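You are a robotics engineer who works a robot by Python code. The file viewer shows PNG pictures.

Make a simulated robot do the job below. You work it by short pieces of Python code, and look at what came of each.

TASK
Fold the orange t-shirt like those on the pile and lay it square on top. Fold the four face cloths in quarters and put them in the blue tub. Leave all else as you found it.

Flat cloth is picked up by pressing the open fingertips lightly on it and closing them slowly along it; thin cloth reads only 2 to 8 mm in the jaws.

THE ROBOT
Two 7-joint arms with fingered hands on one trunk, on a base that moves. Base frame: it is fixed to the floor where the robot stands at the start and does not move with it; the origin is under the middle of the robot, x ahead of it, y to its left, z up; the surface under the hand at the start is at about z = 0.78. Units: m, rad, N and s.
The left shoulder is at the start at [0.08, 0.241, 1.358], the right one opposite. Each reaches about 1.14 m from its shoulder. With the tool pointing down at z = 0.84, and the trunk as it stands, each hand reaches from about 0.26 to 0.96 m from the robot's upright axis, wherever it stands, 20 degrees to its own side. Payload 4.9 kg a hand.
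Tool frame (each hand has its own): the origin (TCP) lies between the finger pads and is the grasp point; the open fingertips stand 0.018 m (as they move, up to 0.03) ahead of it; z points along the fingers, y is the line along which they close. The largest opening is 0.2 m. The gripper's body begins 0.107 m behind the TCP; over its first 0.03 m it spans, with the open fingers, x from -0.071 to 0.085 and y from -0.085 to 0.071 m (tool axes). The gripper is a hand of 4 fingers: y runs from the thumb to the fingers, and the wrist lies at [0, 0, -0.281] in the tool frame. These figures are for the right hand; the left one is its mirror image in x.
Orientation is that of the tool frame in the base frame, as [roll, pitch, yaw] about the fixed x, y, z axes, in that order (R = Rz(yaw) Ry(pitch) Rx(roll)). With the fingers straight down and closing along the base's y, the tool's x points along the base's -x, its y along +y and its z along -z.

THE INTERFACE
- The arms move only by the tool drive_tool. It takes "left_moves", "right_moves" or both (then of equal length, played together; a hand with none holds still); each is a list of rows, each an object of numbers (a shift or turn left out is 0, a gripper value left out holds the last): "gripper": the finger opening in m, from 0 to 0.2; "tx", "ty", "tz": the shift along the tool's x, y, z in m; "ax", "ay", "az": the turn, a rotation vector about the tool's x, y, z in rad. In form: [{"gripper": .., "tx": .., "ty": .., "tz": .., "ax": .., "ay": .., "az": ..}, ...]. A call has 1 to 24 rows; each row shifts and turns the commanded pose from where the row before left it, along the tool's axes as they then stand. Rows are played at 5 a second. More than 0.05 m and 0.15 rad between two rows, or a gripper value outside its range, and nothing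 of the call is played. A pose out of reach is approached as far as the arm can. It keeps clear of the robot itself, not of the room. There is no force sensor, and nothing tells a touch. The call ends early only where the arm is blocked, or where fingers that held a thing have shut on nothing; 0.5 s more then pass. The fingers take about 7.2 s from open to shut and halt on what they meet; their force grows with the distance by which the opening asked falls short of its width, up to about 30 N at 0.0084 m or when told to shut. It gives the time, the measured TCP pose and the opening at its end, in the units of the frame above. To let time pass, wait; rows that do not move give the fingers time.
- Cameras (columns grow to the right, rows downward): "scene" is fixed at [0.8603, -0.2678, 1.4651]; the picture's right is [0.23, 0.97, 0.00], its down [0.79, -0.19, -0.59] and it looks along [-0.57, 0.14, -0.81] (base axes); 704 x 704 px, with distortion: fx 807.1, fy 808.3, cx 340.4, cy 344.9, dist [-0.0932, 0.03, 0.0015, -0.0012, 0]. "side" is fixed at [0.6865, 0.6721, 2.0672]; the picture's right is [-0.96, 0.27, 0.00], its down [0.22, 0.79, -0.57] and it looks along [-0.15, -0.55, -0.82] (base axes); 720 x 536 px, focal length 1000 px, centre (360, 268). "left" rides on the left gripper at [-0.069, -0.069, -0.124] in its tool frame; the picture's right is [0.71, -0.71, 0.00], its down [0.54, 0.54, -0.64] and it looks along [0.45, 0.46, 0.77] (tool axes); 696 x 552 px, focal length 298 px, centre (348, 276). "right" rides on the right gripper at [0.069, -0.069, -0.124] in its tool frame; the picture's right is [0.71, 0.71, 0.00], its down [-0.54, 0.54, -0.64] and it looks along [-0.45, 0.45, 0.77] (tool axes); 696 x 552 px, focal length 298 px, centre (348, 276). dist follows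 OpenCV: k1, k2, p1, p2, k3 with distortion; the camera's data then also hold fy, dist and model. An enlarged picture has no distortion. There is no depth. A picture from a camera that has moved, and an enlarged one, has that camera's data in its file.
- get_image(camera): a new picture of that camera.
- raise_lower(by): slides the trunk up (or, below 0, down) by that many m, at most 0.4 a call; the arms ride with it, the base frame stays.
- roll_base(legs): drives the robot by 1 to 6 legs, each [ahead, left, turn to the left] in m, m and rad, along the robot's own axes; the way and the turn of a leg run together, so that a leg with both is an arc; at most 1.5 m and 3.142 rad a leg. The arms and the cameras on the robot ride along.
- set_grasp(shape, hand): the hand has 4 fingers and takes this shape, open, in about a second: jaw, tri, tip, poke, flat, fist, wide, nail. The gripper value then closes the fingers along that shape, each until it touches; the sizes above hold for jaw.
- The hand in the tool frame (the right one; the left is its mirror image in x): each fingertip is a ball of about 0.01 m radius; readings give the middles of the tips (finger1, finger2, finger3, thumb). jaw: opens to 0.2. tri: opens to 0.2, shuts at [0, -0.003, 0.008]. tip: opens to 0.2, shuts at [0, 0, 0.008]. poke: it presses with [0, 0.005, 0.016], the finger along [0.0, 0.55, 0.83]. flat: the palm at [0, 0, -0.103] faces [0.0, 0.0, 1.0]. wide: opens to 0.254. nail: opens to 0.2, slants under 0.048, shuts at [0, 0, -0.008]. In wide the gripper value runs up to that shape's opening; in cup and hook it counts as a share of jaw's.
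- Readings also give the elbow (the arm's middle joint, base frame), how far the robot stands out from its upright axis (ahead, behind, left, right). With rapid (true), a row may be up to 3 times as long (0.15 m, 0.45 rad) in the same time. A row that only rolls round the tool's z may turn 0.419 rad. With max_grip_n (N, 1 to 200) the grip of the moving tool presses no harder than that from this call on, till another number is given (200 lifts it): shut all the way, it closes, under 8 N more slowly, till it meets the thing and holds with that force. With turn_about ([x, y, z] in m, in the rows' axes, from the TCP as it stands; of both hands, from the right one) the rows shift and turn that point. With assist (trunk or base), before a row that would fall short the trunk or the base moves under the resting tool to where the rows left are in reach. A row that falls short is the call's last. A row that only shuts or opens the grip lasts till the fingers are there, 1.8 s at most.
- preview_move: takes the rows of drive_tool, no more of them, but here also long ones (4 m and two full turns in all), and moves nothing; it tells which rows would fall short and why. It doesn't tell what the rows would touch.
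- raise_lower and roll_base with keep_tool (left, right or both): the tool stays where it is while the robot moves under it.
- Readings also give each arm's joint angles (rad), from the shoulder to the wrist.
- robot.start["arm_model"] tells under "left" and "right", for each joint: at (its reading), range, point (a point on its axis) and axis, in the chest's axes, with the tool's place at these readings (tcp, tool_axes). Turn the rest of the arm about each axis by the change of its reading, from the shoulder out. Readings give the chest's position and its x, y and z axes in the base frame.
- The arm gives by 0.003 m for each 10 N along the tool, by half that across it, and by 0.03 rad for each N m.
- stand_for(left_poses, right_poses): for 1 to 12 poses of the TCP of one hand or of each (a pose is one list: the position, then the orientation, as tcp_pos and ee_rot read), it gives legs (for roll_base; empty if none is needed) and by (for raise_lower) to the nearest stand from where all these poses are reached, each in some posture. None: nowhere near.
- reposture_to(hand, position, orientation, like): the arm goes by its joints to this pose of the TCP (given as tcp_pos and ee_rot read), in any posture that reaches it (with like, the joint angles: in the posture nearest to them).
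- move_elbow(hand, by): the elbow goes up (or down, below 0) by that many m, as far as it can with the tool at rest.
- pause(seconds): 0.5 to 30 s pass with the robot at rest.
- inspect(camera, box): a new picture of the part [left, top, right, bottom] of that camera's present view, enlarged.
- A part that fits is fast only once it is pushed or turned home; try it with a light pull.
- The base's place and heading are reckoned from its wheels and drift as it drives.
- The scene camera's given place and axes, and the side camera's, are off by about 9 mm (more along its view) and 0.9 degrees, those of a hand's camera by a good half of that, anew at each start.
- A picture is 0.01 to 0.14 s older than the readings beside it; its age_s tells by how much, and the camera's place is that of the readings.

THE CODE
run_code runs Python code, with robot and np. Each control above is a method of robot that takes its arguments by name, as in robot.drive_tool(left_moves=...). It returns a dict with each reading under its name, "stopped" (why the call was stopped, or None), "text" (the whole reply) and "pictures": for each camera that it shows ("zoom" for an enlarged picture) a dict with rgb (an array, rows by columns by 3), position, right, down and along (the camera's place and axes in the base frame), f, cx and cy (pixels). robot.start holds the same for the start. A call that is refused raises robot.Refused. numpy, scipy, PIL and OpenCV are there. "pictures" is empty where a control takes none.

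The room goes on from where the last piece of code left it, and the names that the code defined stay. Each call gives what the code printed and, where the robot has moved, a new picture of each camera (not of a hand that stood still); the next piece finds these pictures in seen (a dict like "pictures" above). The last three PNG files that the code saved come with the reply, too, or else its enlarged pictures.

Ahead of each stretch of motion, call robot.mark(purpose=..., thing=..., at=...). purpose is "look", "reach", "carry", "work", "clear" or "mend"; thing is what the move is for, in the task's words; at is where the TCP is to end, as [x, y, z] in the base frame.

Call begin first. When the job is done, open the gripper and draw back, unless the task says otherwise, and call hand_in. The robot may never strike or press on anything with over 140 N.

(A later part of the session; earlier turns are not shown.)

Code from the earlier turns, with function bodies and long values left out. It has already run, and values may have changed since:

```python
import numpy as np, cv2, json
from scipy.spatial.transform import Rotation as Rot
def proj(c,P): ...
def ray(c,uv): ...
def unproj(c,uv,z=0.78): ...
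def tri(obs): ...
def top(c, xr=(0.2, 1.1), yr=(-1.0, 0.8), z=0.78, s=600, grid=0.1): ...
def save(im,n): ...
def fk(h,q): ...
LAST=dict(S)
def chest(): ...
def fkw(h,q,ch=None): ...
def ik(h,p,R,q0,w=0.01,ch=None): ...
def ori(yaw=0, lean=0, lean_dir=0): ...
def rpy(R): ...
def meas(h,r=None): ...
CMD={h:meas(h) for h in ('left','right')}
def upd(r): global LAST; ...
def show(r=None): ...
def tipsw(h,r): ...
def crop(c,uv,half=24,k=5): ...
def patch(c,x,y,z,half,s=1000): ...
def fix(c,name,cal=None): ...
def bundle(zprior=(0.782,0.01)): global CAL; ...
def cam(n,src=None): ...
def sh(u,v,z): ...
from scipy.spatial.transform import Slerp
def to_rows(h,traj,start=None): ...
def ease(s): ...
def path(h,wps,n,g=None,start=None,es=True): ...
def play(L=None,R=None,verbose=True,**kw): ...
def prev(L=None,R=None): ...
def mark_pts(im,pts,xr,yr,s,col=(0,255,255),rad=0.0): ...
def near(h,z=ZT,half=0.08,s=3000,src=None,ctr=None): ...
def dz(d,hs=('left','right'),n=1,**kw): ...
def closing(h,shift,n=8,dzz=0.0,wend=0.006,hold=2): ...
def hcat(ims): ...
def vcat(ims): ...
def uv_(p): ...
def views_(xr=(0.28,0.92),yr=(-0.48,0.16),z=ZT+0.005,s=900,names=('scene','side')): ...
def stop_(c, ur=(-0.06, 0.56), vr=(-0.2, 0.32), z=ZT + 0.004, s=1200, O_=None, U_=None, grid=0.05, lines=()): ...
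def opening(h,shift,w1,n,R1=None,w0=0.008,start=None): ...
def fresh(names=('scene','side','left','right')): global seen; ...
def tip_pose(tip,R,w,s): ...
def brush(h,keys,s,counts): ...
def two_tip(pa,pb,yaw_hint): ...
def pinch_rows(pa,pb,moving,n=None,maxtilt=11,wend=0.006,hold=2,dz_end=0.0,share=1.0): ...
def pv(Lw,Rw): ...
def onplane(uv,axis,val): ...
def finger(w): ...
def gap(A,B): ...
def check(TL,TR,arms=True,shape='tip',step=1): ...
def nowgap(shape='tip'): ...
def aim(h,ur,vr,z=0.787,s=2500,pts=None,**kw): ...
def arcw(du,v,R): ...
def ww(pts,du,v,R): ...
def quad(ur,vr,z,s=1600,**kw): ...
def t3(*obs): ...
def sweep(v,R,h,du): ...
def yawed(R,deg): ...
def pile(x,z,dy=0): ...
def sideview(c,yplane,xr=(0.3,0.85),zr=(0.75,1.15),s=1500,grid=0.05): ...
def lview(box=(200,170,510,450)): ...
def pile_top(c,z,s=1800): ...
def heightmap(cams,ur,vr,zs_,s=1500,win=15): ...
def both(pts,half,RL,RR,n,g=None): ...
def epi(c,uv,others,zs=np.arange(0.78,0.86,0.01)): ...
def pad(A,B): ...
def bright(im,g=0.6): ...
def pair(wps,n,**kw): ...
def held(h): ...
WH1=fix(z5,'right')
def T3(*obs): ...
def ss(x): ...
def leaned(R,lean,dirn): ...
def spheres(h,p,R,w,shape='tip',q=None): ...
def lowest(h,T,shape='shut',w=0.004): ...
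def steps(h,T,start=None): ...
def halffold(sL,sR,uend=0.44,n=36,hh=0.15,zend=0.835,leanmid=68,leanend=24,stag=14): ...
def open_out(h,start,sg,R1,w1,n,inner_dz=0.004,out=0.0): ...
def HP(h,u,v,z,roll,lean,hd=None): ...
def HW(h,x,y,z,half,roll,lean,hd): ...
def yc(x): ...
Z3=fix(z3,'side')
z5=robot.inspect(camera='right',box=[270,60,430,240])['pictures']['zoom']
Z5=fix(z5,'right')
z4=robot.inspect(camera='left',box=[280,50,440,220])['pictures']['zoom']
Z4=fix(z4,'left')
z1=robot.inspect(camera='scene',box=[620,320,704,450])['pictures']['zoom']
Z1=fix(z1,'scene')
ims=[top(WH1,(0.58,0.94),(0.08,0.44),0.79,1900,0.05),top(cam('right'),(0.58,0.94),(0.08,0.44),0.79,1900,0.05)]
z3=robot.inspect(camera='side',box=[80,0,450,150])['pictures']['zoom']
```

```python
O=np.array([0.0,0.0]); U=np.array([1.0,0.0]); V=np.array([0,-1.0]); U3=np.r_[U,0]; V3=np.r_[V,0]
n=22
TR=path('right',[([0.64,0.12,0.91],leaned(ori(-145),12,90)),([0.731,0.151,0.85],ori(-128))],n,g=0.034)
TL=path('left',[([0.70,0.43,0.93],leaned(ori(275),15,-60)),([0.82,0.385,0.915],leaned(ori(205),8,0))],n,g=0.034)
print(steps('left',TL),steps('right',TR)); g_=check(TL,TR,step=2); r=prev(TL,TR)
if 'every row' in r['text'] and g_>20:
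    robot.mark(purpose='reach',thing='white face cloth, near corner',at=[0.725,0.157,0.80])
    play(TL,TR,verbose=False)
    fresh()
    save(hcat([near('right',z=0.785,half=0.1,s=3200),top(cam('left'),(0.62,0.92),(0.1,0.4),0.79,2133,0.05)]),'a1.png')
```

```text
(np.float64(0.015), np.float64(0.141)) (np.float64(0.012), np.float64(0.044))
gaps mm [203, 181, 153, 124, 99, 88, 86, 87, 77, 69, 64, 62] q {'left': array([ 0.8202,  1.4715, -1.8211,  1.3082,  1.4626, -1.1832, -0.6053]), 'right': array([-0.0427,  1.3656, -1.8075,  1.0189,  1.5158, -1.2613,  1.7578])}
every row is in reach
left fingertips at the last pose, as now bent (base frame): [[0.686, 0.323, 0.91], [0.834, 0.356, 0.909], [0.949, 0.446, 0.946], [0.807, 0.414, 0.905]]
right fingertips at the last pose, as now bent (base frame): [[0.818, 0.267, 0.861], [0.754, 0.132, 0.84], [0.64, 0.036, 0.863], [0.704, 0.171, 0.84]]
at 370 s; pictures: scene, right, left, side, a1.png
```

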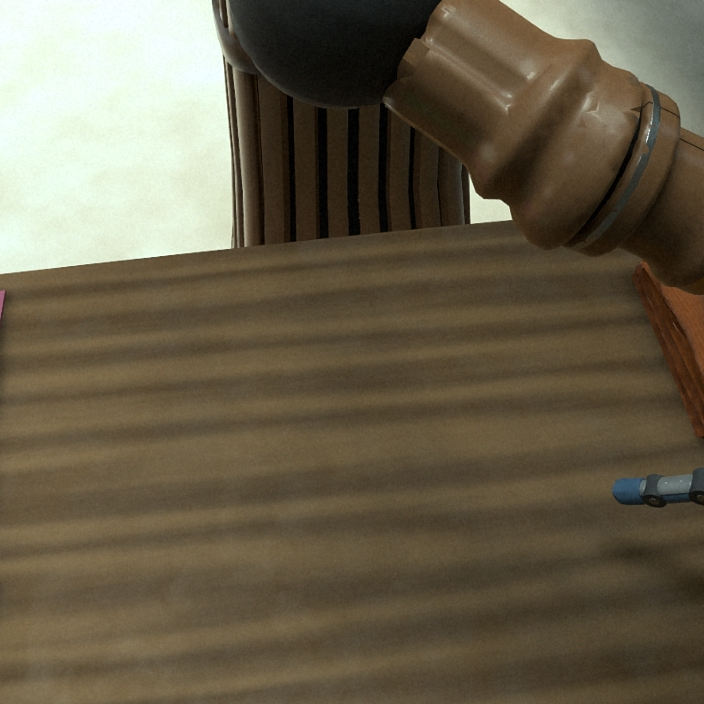

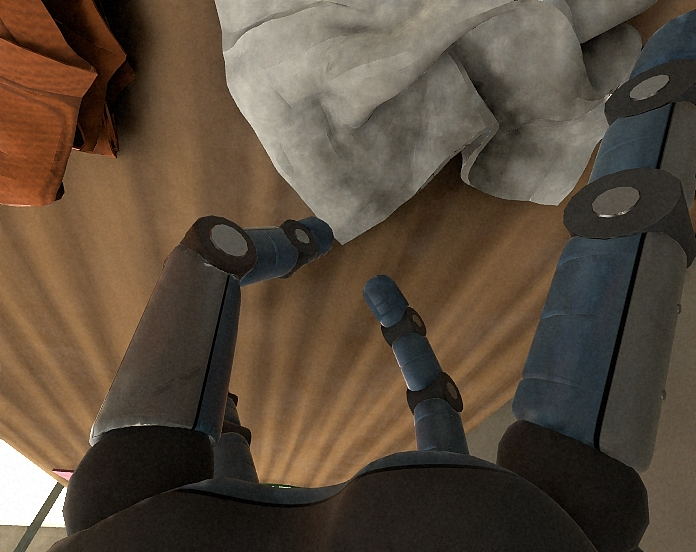

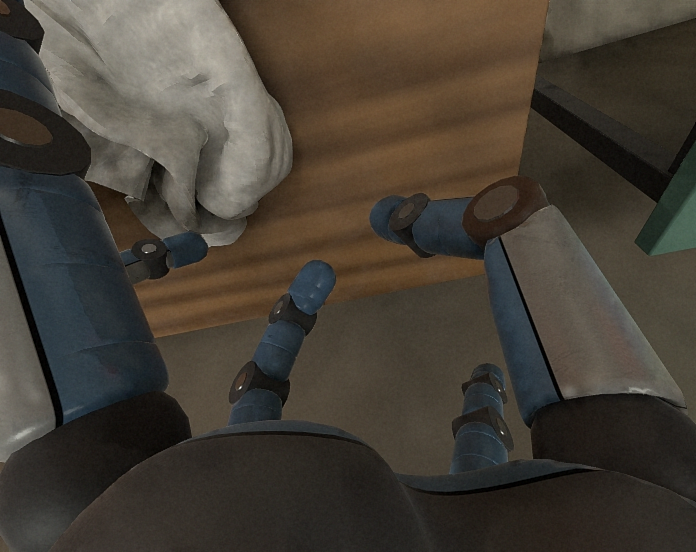

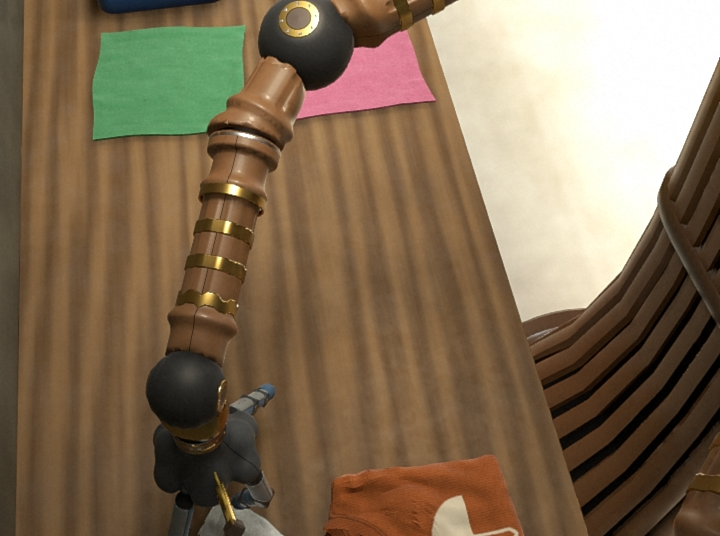

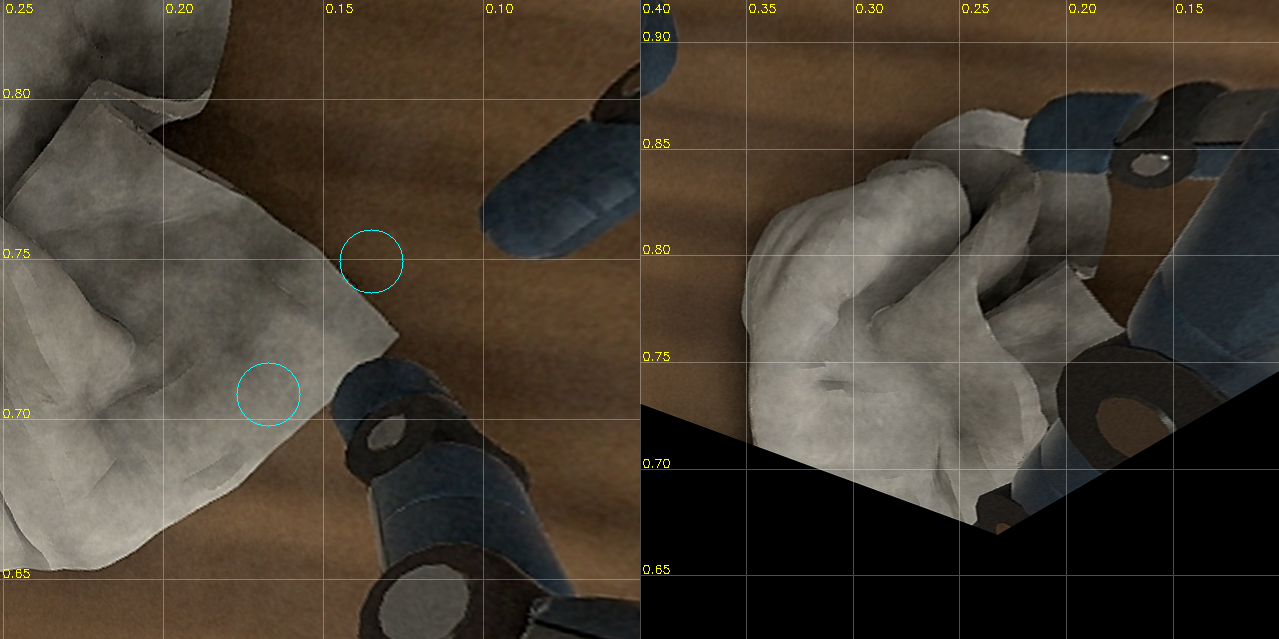

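```python
pa=np.array([0.7175,0.168,0.7905]); pb=np.array([0.7595,0.130,0.7882])
p0,R0,w0=two_tip(pa,pb,0)
TR=path('right',[(p0,R0)],5,g=w0)+pinch_rows(pa,pb,'b',n=8)
robot.mark(purpose='reach',thing='white face cloth, pinch the near corner',at=list(map(float,TR[-1][0])))
play(None,TR)
if held('right'):
    TR=path('right',[([0.724,0.14,0.835],ori(-128)),([0.705,0.035,0.85],ori(-125))],7)
    robot.mark(purpose='work',thing='white face cloth, draw it open',at=list(map(float,TR[-1][0])))
    play(None,TR)
    fresh()
    save(hcat([top(cam(n),(0.6,0.92),(0.0,0.38),0.79,1800,0.05) for n in ('left','right')]),'a1.png')
```

```text
t 373.1 stopped None
left [0.819  0.3851 0.9148] err [-1.   0.1 -0.2] rot [-0.2  0.4  0.1] grip 0.0341 q [0.829, 1.464, -1.808, 1.314, 1.457, -1.196, -0.609]
right [0.7265 0.1594 0.7971] err [-1.1  0.6 -0.2] rot [ 0.2 -0.2  0.2] grip 0.0174 q [-0.082, 1.279, -1.784, 0.881, 1.562, -1.204, 1.714]
right tips [[0.1245, 0.0, 0.0014], [0.0, 0.0084, 0.0014], [-0.1292, 0.0009, -0.0003], [0.0002, -0.0124, 0.0052]]
t 375.1 stopped None
left [0.8192 0.3851 0.9148] err [-0.8  0.1 -0.2] rot [-0.2  0.4  0.1] grip 0.0341 q [0.831, 1.466, -1.806, 1.316, 1.459, -1.196, -0.607]
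right [0.7034 0.0345 0.8492] err [-1.6 -0.5 -0.8] rot [-0.3  0.3  0.3] grip 0.017 q [0.243, 1.41, -1.888, 1.379, 1.468, -1.234, 1.785]
right tips [[0.1148, -0.0002, 0.0064], [0.0, 0.0084, 0.0014], [-0.1292, 0.0009, -0.0003], [0.0002, -0.0124, 0.0052]]
at 375 s; pictures: scene, right, side, a1.png
```

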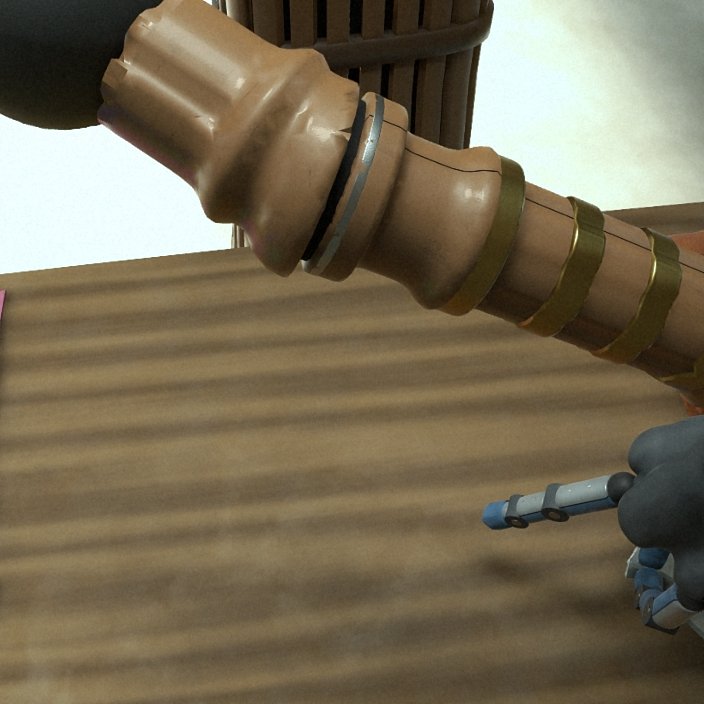

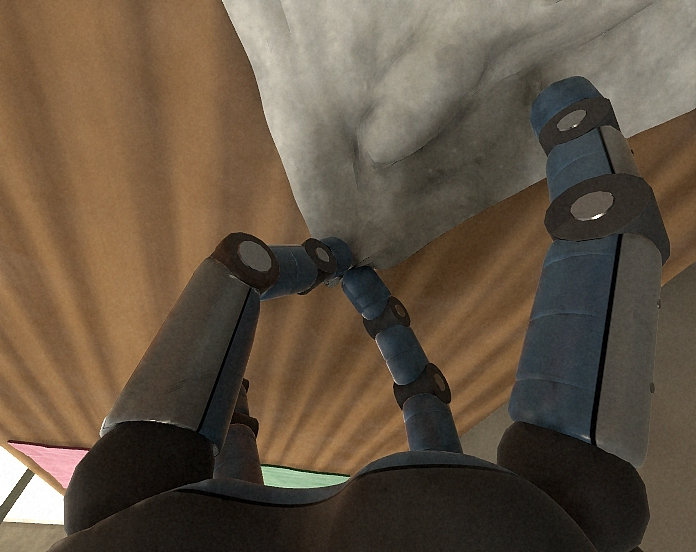

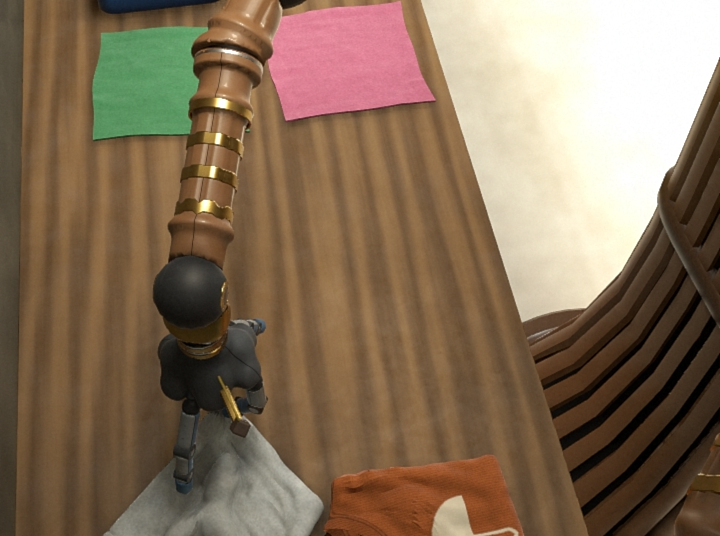

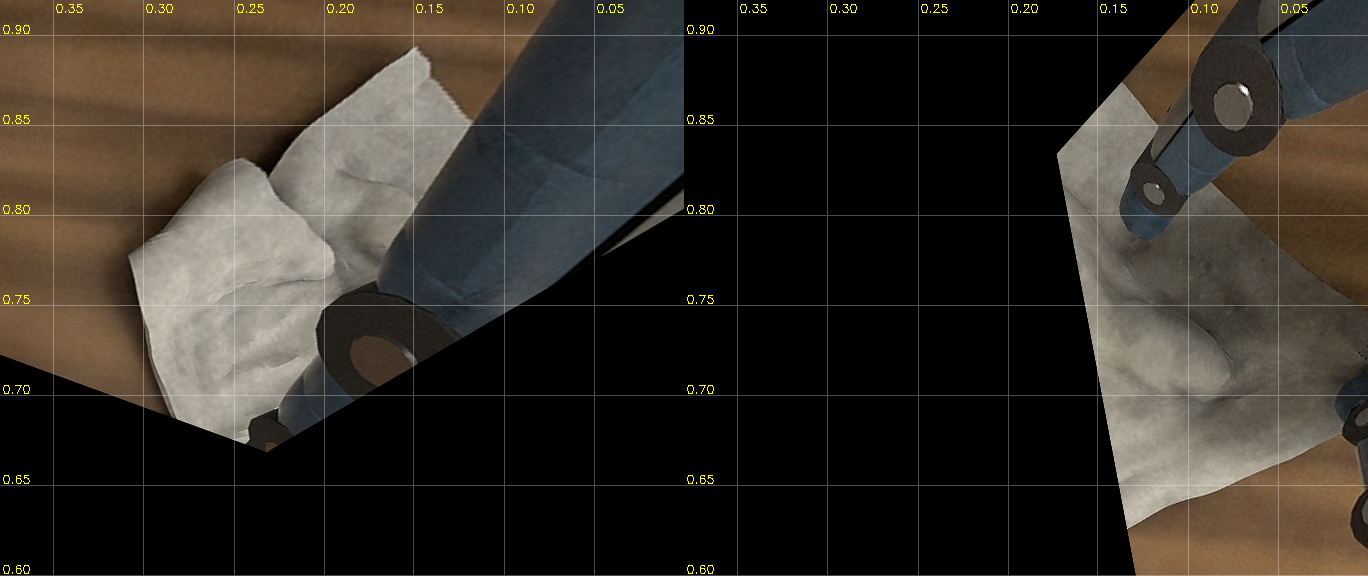

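```python
n=14
TR=path('right',[([0.712,-0.10,0.845],ori(-122)),([0.68,-0.20,0.842],ori(-120)),([0.61,-0.27,0.84],ori(-118))],n)
TL=path('left',[([0.80,0.22,0.915],leaned(ori(220),6,-20)),([0.76,0.05,0.90],ori(232))],n)
print(steps('left',TL),steps('right',TR)); g_=check(TL,TR,step=2); r=prev(TL,TR)
if 'every row' in r['text'] and g_>20:
    robot.mark(purpose='work',thing='white face cloth, draw it to the free part of the table',at=list(map(float,TR[-1][0])))
    play(TL,TR,verbose=False)
    fresh()
    save(vcat([hcat([top(cam(n),(0.53,0.89),(-0.34,0.1),0.785,1550,0.05) for n in ns]) for ns in (('scene','side'),('left','right'))]),'a1.png')
```

```text
(np.float64(0.031), np.float64(0.05)) (np.float64(0.033), np.float64(0.012))
gaps mm [172, 163, 151, 139, 131, 107, 83, 76] q {'left': array([ 0.3665,  1.4183, -1.7743,  1.3345,  1.4646, -1.3402,  0.333 ]), 'right': array([ 0.8999,  1.5092, -2.0682,  1.8643,  1.3504, -1.1147,  1.5199])}
every row is in reach
left fingertips at the last pose, as now bent (base frame): [[0.669, -0.065, 0.914], [0.779, 0.034, 0.893], [0.845, 0.16, 0.909], [0.738, 0.066, 0.893]]
right fingertips at the last pose, as now bent (base frame): [[0.663, -0.169, 0.833], [0.617, -0.274, 0.837], [0.55, -0.385, 0.84], [0.599, -0.265, 0.835]]
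at 379 s; pictures: scene, right, left, side, a1.png
```

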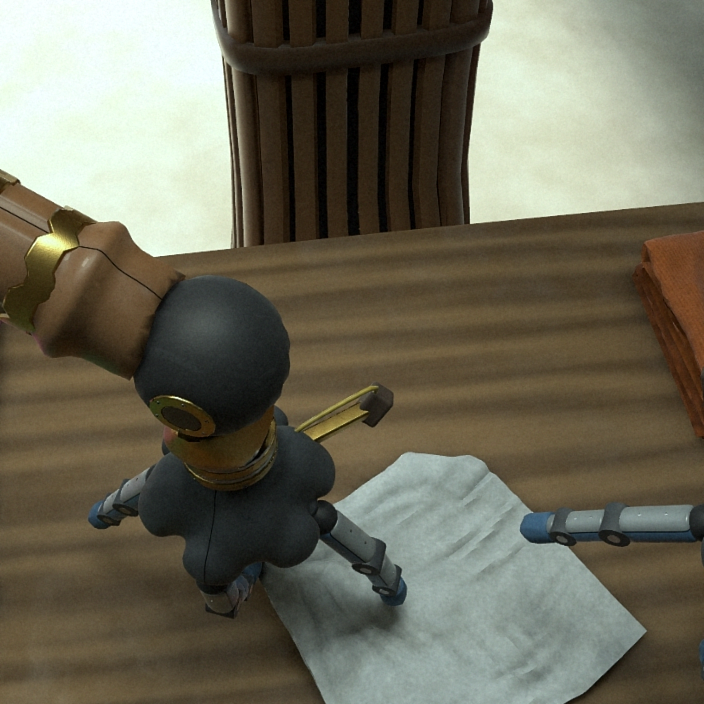

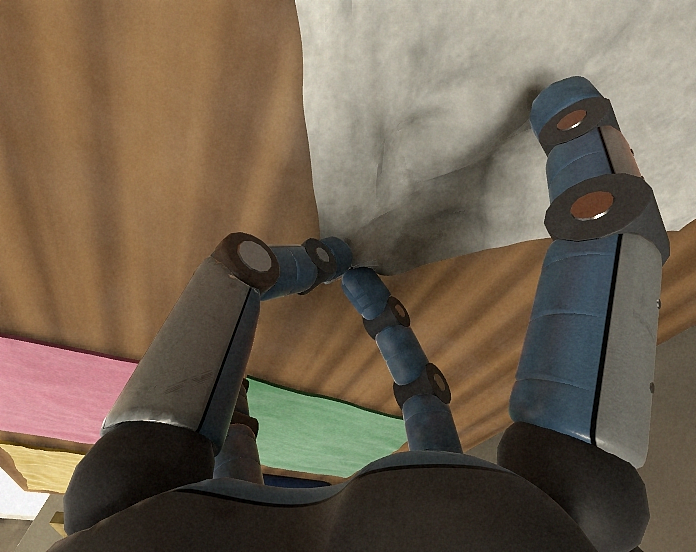

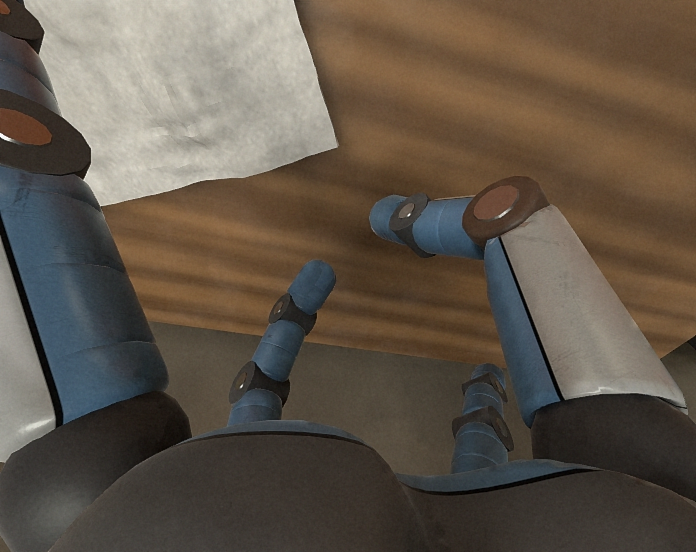

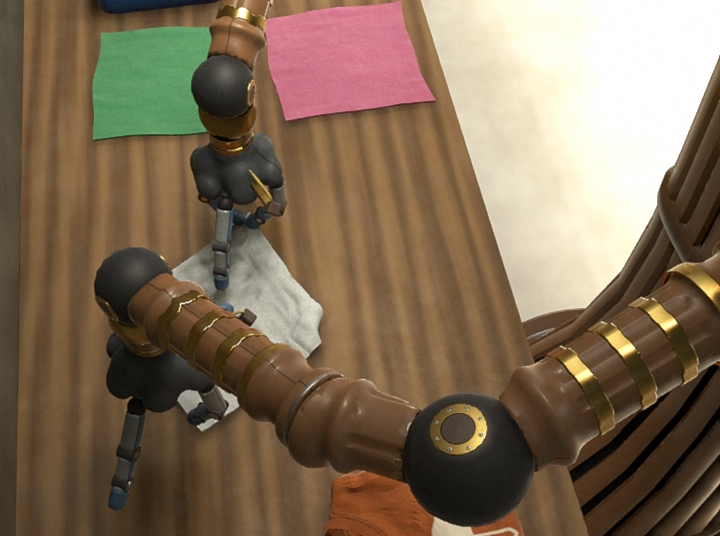

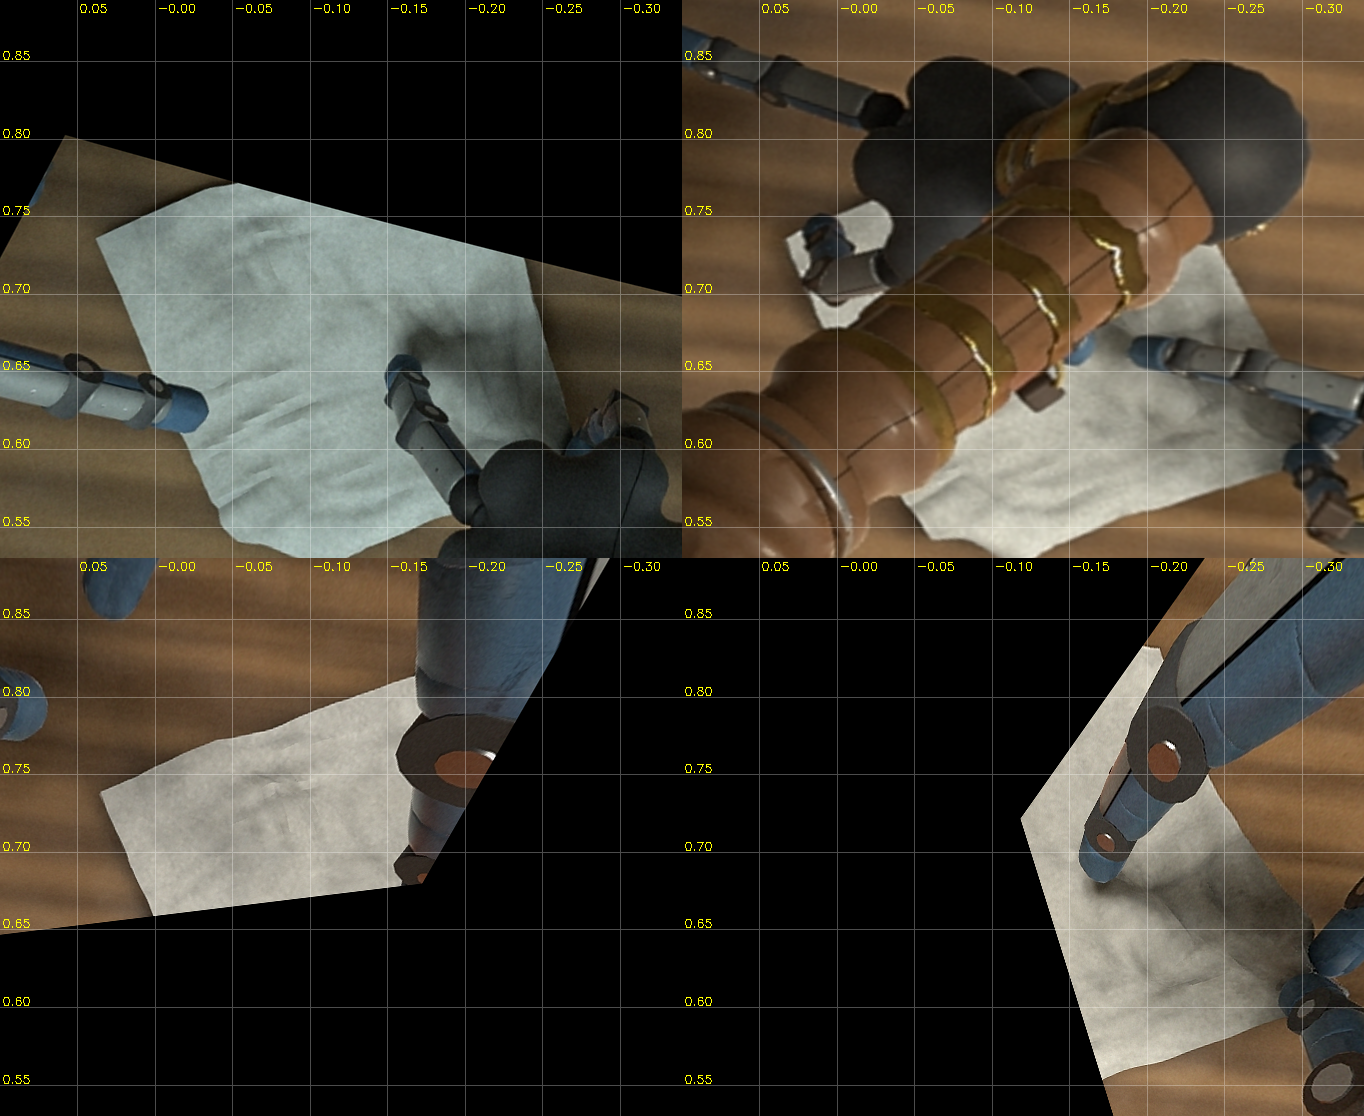

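```python
z1=robot.inspect(camera='scene',box=[350,420,560,580])['pictures']['zoom']; Z1=fix(z1,'scene')
z3=robot.inspect(camera='side',box=[250,270,350,380])['pictures']['zoom']; Z3=fix(z3,'side')
save(hcat([z1['rgb'],z3['rgb']]),'a1.png')
save(hcat([top(c,(0.46,0.66),(-0.2,0.02),0.785,3000,0.02) for c in (Z1,Z3)]),'a2.png')
```

```text
at 379 s; pictures: a1.png, a2.png
```

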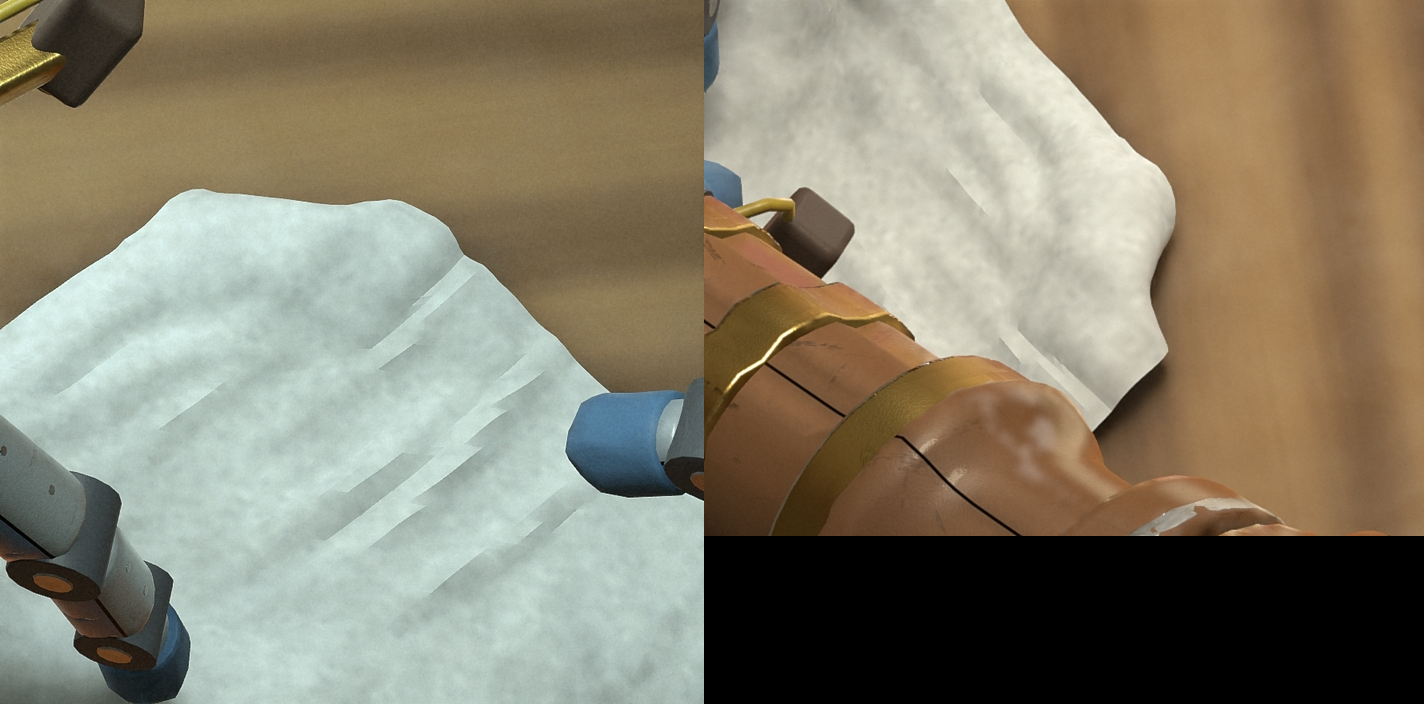

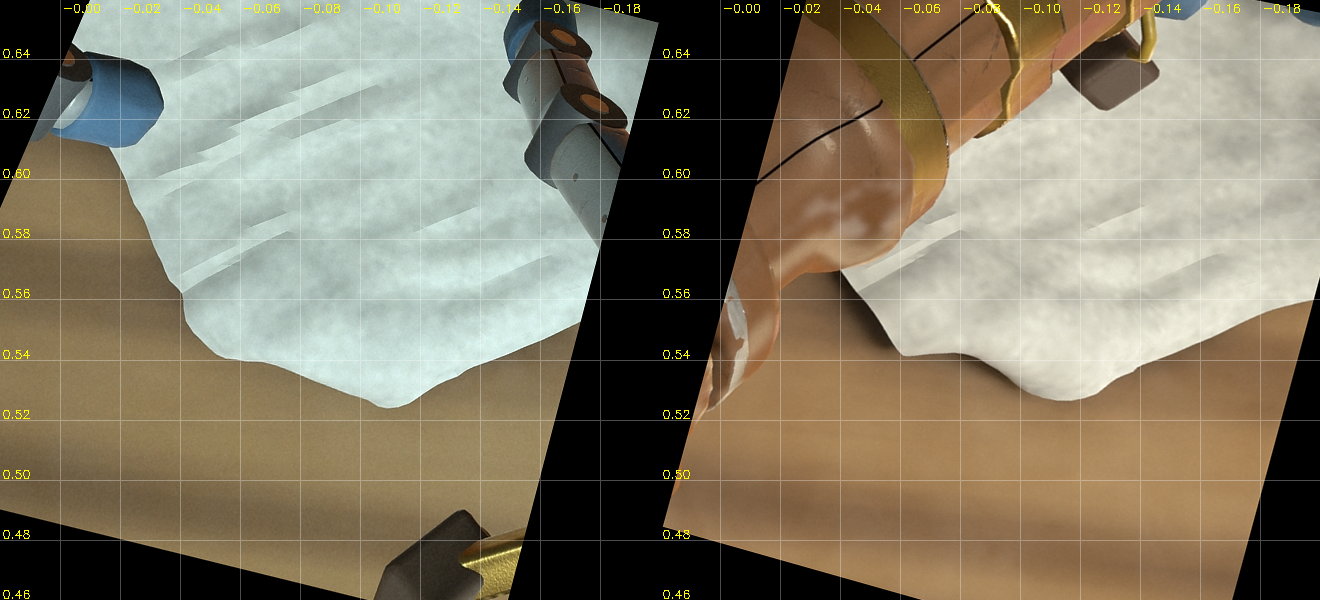

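```python
def edge_pinch(e,hdg,inner='b',din=0.033,dout=0.022,zin=0.7905,zout=0.788):
    """e: point of the edge; hdg: heading into the cloth; returns thumb tip, finger2 tip, the mover"""
    d=np.array([np.cos(np.radians(hdg)),np.sin(np.radians(hdg))]); pi_=np.r_[np.array(e)+din*d,zin]; po=np.r_[np.array(e)-dout*d,zout]
    return (po,pi_,'a') if inner=='b' else (pi_,po,'b')
def pose_of(ep): return two_tip(ep[0],ep[1],0)
def sgap(eL,eR):
    out=[]
    for k in (0,-1):
        S_=[]
        for h,e in (('left',eL),('right',eR)):
            if k==0: p,R,w=pose_of(e)
            else: p,R,w=pinch_rows(*e,n=8)[-1]
            S_.append(spheres(h,p,R,max(w,0.004)))
        out.append(round(gap(*S_)[0]*1000))
    return out
for hL in (0,-10,-17,-25):
    print(hL,[(hR,sgap(edge_pinch((0.536,-0.082),hL),edge_pinch((0.575,-0.264),hR))) for hR in (10,0,-10,-17)])
```

```text
0 [(10, [-3, -4]), (0, [13, 13]), (-10, [6, 11]), (-17, [2, 8])]
-10 [(10, [13, 8]), (0, [5, 8]), (-10, [11, 14]), (-17, [6, 7])]
-17 [(10, [12, 2]), (0, [0, 4]), (-10, [10, 13]), (-17, [8, 8])]
-25 [(10, [6, -3]), (0, [-6, 0]), (-10, [7, 13]), (-17, [6, 5])]
at 379 s; pictures: none, as the robot has not moved
```

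```python
for hL in (5,0,-10,-17):
    print(hL,[(hR,sgap(edge_pinch((0.542,-0.067),hL),edge_pinch((0.5765,-0.268),hR))) for hR in (10,0,-5,-10,-17)])
```

```text
5 [(10, [-17, -18]), (0, [0, -1]), (-5, [8, 7]), (-10, [17, 14]), (-17, [25, 24])]
0 [(10, [-9, -11]), (0, [9, 8]), (-5, [17, 16]), (-10, [26, 24]), (-17, [21, 27])]
-10 [(10, [8, 6]), (0, [24, 25]), (-5, [25, 29]), (-10, [27, 29]), (-17, [22, 24])]
-17 [(10, [20, 17]), (0, [19, 19]), (-5, [19, 24]), (-10, [24, 28]), (-17, [26, 25])]
at 379 s; pictures: none, as the robot has not moved
```

```python
eL=edge_pinch((0.542,-0.067),-10); eR=edge_pinch((0.5765,-0.268),-8)
pL0,RL0,wL=pose_of(eL); pR0,RR0,wR=pose_of(eR)
TR=path('right',[([0.607,-0.272,0.812],ori(-135))],4)
TR+=opening('right',[0.006,-0.01,0.004],0.035,5,start=TR[-1][:2])
TR+=path('right',[([0.603,-0.28,0.843],ori(-122)),(pR0+[0,-0.005,0.045],RR0)],8,start=TR[-1][:2])
TL=path('left',[([0.64,0.04,0.89],ori(246)),(pL0+[0,0.003,0.045],RL0)],17,g=wL)
print(steps('left',TL),steps('right',TR),lowest('right',TR)); g_=check(TL,TR,step=2); r=prev(TL,TR)
if 'every row' in r['text'] and g_>20:
    robot.mark(purpose='reach',thing='white face cloth, both near corners',at=list(map(float,pL0)))
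    play(TL,TR,verbose=False)
    fresh()
    def four(xr,yr,z=0.784,s=1550):
        out=[]
        for n in ('scene','side','left','right'):
            im=top(cam(n),xr,yr,z,s,0.05); out.append(mark_pts(im,np.vstack([tipsw(k,LAST)[[1,3]] for k in ('left','right')]),xr,yr,s,rad=0.01))
        return vcat([hcat(out[:2]),hcat(out[2:])])
    save(four((0.48,0.87),(-0.35,0.09)),'a1.png')
```

```text
(np.float64(0.02), np.float64(0.04)) (np.float64(0.012), np.float64(0.104)) [0.816, 0.808, 0.799, 0.794, 0.794, 0.795, 0.796, 0.797, 0.798, 0.806, 0.817, 0.824, 0.824, 0.824, 0.823, 0.823, 0.823]
gaps mm [84, 85, 73, 71, 75, 72, 56, 43, 35] q {'left': array([ 0.3219,  1.2836, -1.8648,  1.8174,  1.1669, -1.3625,  1.41  ]), 'right': array([ 0.93  ,  1.5523, -2.1236,  1.9783,  1.2622, -1.0615,  1.2828])}
every row is in reach
left fingertips at the last pose, as now bent (base frame): [[0.52, -0.209, 0.857], [0.572, -0.07, 0.837], [0.57, 0.073, 0.851], [0.52, -0.06, 0.834]]
right fingertips at the last pose, as now bent (base frame): [[0.597, -0.161, 0.836], [0.589, -0.276, 0.84], [0.564, -0.402, 0.842], [0.57, -0.273, 0.836]]
at 384 s; pictures: scene, right, left, side, a1.png
```

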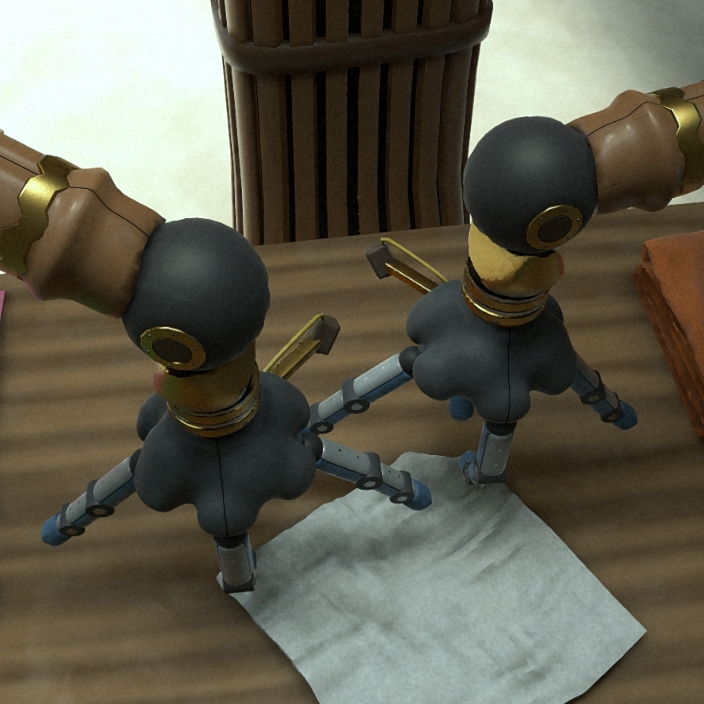

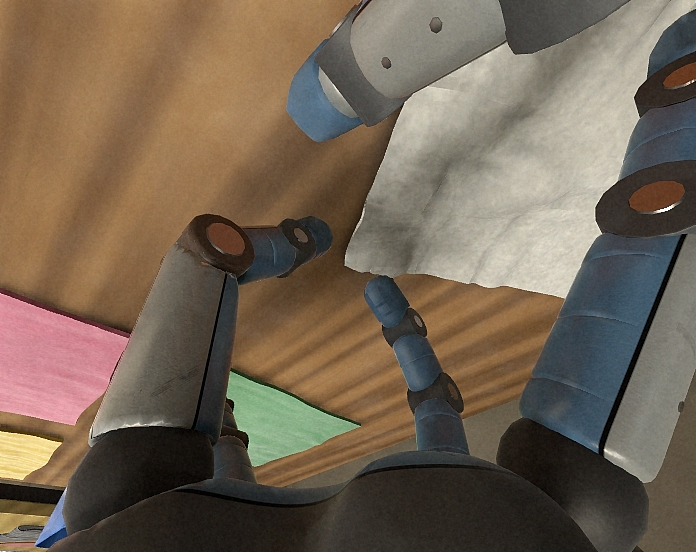

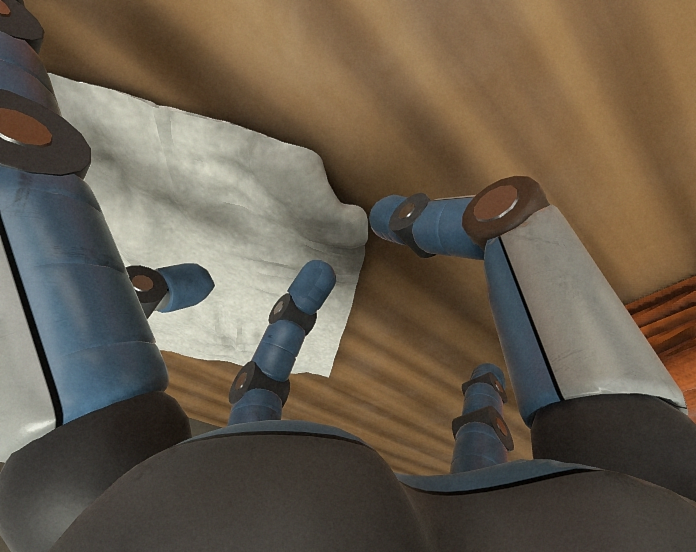

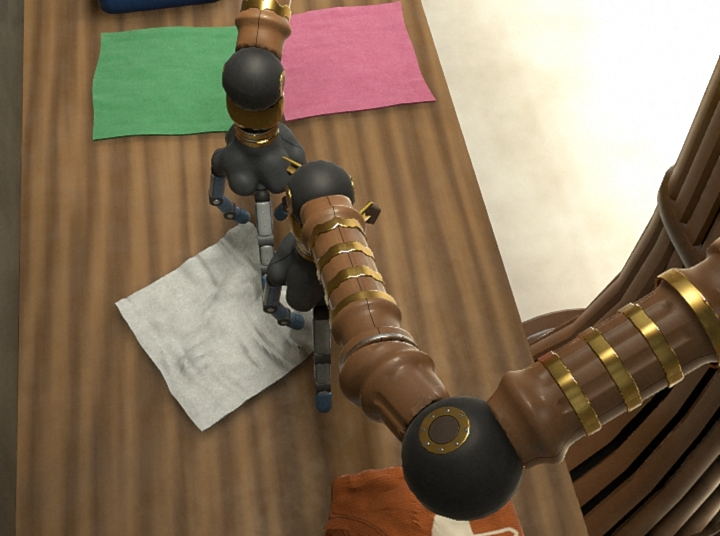

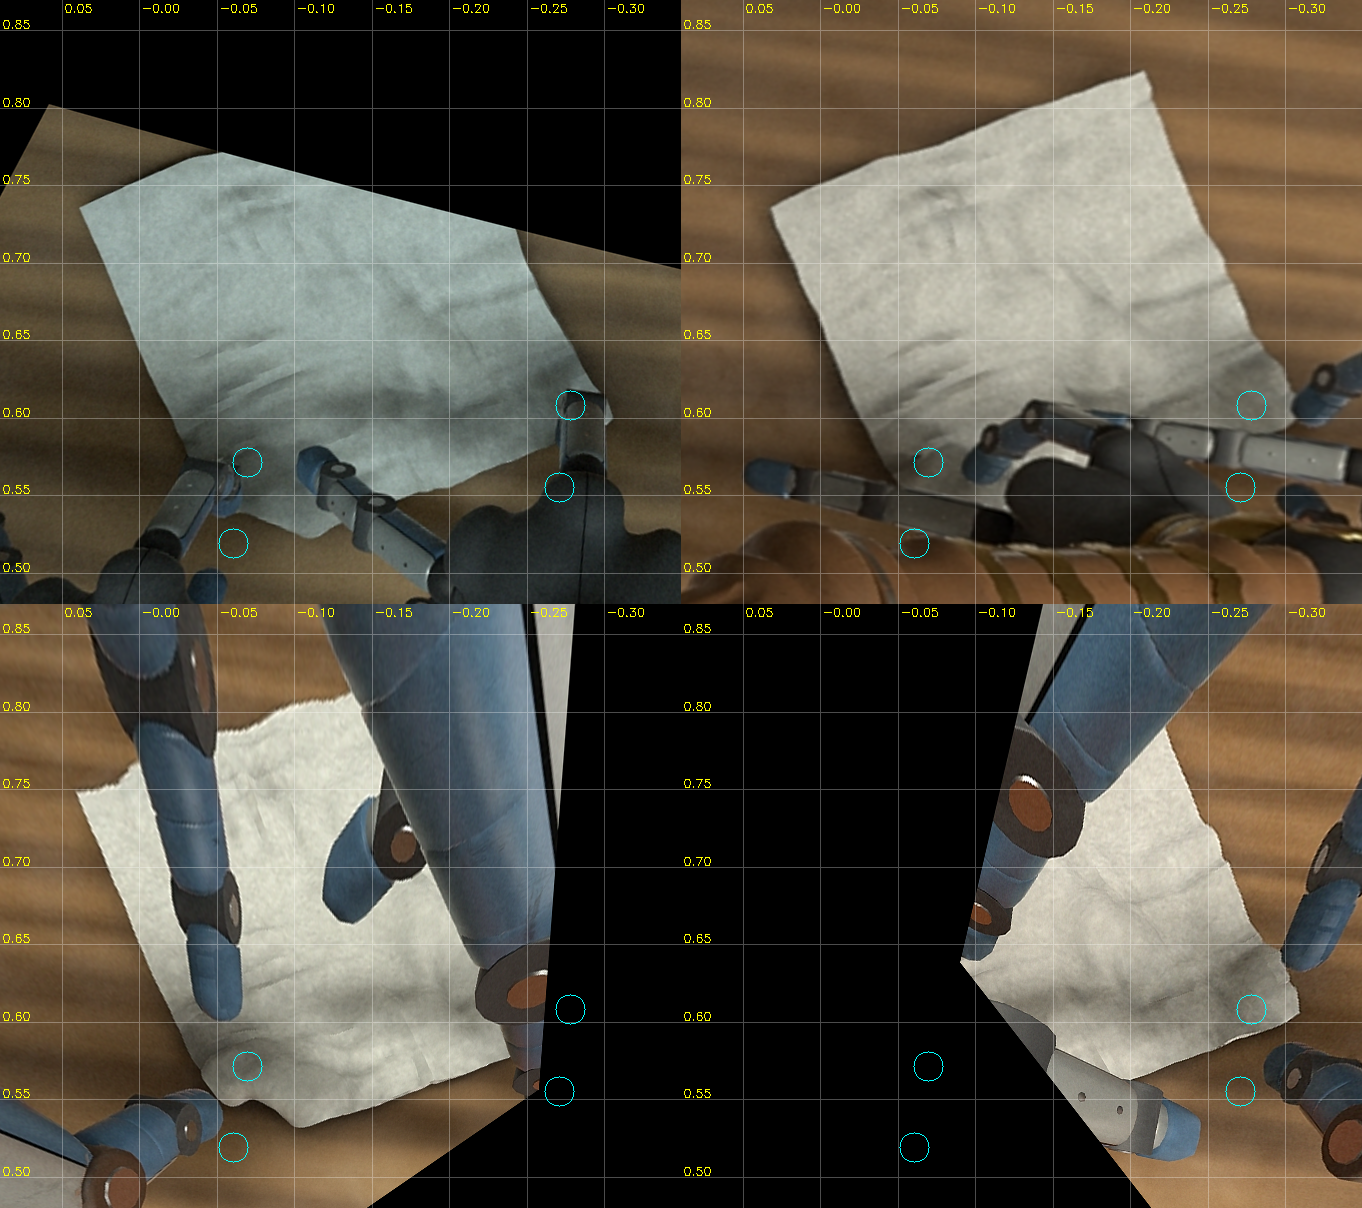

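```python
eL=edge_pinch((0.543,-0.067),-10,zin=0.7925); eR=edge_pinch((0.587,-0.268),-8)
pL0,RL0,wL=pose_of(eL); pR0,RR0,wR=pose_of(eR)
TL=path('left',[(pL0,RL0)],4)+pinch_rows(*eL,n=8); TR=path('right',[(pR0,RR0)],4)+pinch_rows(*eR,n=8)
g_=check(TL,TR,step=3)
robot.mark(purpose='reach',thing='white face cloth, pinch both near corners',at=list(map(float,TL[-1][0])))
if g_>18: play(TL,TR)
def foldarc(start,end,Rend,n,hh=None,k0=0.0,k1=1.0):
    p0,R0=start; end=np.array(end,float); hh=hh if hh is not None else np.linalg.norm((end-p0)[:2])/2*0.93-0.5*(end[2]-p0[2])
    Q=Slerp([0,1],Rot.from_matrix([R0,Rend])); T=[]
    for i in range(1,n+1):
        t=ease(i/n); a=np.pi*t; p=(p0+end)/2+(p0-end)/2*np.cos(a); p[2]=p0[2]+(end[2]-p0[2])*t+hh*np.sin(a)
        T.append((p,Q(ss((t-k0)/(k1-k0))).as_matrix(),None))
    return T
if held('left') and held('right'):
    FL=foldarc(CMD['left'],[0.699,-0.007,0.813],leaned(ori(268),10,178),16); FR=foldarc(CMD['right'],[0.793,-0.185,0.813],leaned(ori(-90),8,180),16)
    g_=check(FL,FR,shape='shut',step=2); r=prev(FL,FR)
    if 'every row' in r['text'] and g_>18:
        robot.mark(purpose='work',thing='white face cloth, fold in half',at=list(map(float,FL[-1][0])))
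        play(FL,FR); fresh(); save(four((0.52,0.87),(-0.31,0.09),z=0.787,s=1700),'a1.png')
```

```text
gaps mm [34, 31, 31, 30, 29, 29] q {'left': array([ 0.3099,  1.2439, -1.9473,  1.7992,  0.972 , -1.2826,  1.485 ]), 'right': array([ 0.8895,  1.4783, -2.1649,  1.8837,  1.1584, -1.0157,  1.3004])}
t 387.6 stopped None
left [ 0.56   -0.0709  0.7994] err [-1.5 -0.6  1.3] rot [-0.2  0.3 -0. ] grip 0.0189 q [0.314, 1.246, -1.948, 1.808, 0.976, -1.283, 1.489]
right [ 0.6059 -0.2715  0.7972] err [-0.2 -0.8 -0. ] rot [0.1 0.  0.5] grip 0.0127 q [0.892, 1.48, -2.164, 1.89, 1.157, -1.016, 1.295]
left tips [[-0.1163, 0.0004, 0.0061], [-0.0004, 0.0094, 0.0021], [0.117, -0.0002, 0.0065], [0.0004, -0.0134, 0.0041]]
right tips [[0.1177, 0.0003, 0.0048], [-0.0005, 0.0036, 0.0012], [-0.1159, 0.0006, 0.0057], [-0.0007, -0.009, 0.0043]]
gaps mm [35, 35, 33, 30, 27, 25, 22, 21, 21] q {'left': array([ 0.2389,  1.2475, -1.7374,  1.1776,  1.4707, -1.4027,  0.9332]), 'right': array([ 0.3915,  1.3635, -1.9194,  0.9721,  1.6748, -1.2823,  0.5846])}
every row is in reach
left fingertips at the last pose, as now bent (base frame): [[0.692, -0.123, 0.808], [0.706, -0.007, 0.811], [0.701, 0.11, 0.808], [0.684, -0.007, 0.812]]
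right fingertips at the last pose, as now bent (base frame): [[0.791, -0.067, 0.807], [0.796, -0.185, 0.811], [0.792, -0.301, 0.806], [0.783, -0.185, 0.809]]
!! clock: 390.9
left_tcp_pos: [0.6958, -0.0072, 0.8259]
left_ee_rot: [-2.972, 0.0, 1.534]
left_grip_width: 0.0186
left_shape: tip
left_fingertips: [[-0.1163, 0.0004, 0.0061], [-0.0001, 0.0081, 0.0016], [0.1148, 0.0001, 0.0056], [-0.0003, -0.0129, 0.0044]]
left_joint angles: [0.26, 1.271, -1.745, 1.234, 1.478, -1.405, 0.963]
left_elbow: [0.501, 0.311, 1.218]
right_tcp_pos: [0.7896, -0.1858, 0.8293]
right_ee_rot: [-3.002, 0.002, 1.574]
right_grip_width: 0.0
right_shape: tip
right_fingertips: [[0.1429, -0.0003, -0.0105], [0.0004, 0.0069, 0.0083], [-0.1432, -0.0002, -0.0105], [-0.0002, -0.007, 0.008]]
right_joint angles: [0.412, 1.405, -1.943, 1.037, 1.698, -1.279, 0.616]
right_elbow: [0.497, -0.381, 1.269]
left joints allow a turn about the tool's z of: [3.84, -2.094]
right joints allow a turn about the tool's z of: [2.443, -3.491]
trunk travel left (down, up): [-0.376, 0.464]
robot x, y, heading: [0.0017, -0.0002, -0.003]
stands out: [0.89, 0.3, 0.39, 0.47]
chest position: [0.0039, -0.0005, 1.3586]
chest axes: [[1.0, 0.0, -0.0029], [0.0, 1.0, 0.0004], [0.0029, -0.0004, 1.0]]
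stopped in row 15 (right hand): the held thing left the tool; the commanded pose is now the measured one
t 390.9 stopped stopped in row 15 (right hand): the held thing left the tool; the commanded pose is now the measured one
left [ 0.6958 -0.0072  0.8259] err [-3.2 -0.2 12.9] rot [-0.  -0.3 -0.1] grip 0.0186 q [0.26, 1.271, -1.745, 1.234, 1.478, -1.405, 0.963]
right [ 0.7896 -0.1858  0.8293] err [-3.4 -0.8 16.3] rot [-0.1 -0.   0.2] grip 0.0 q [0.412, 1.405, -1.943, 1.037, 1.698, -1.279, 0.616]
Traceback (most recent call last):
  File "code161", line 20, in <module>
    play(FL,FR); fresh(); save(four((0.52,0.87),(-0.31,0.09),z=0.787,s=1700),'a1.png')
    ~~~~^^^^^^^
  File "code14", line 41, in play
    print('!!',r['text']); show(); raise RuntimeError('stopped')
                                   ^^^^^^^^^^^^^^^^^^^^^^^^^^^^^
RuntimeError: stopped
at 391 s; pictures: scene, right, left, side
```

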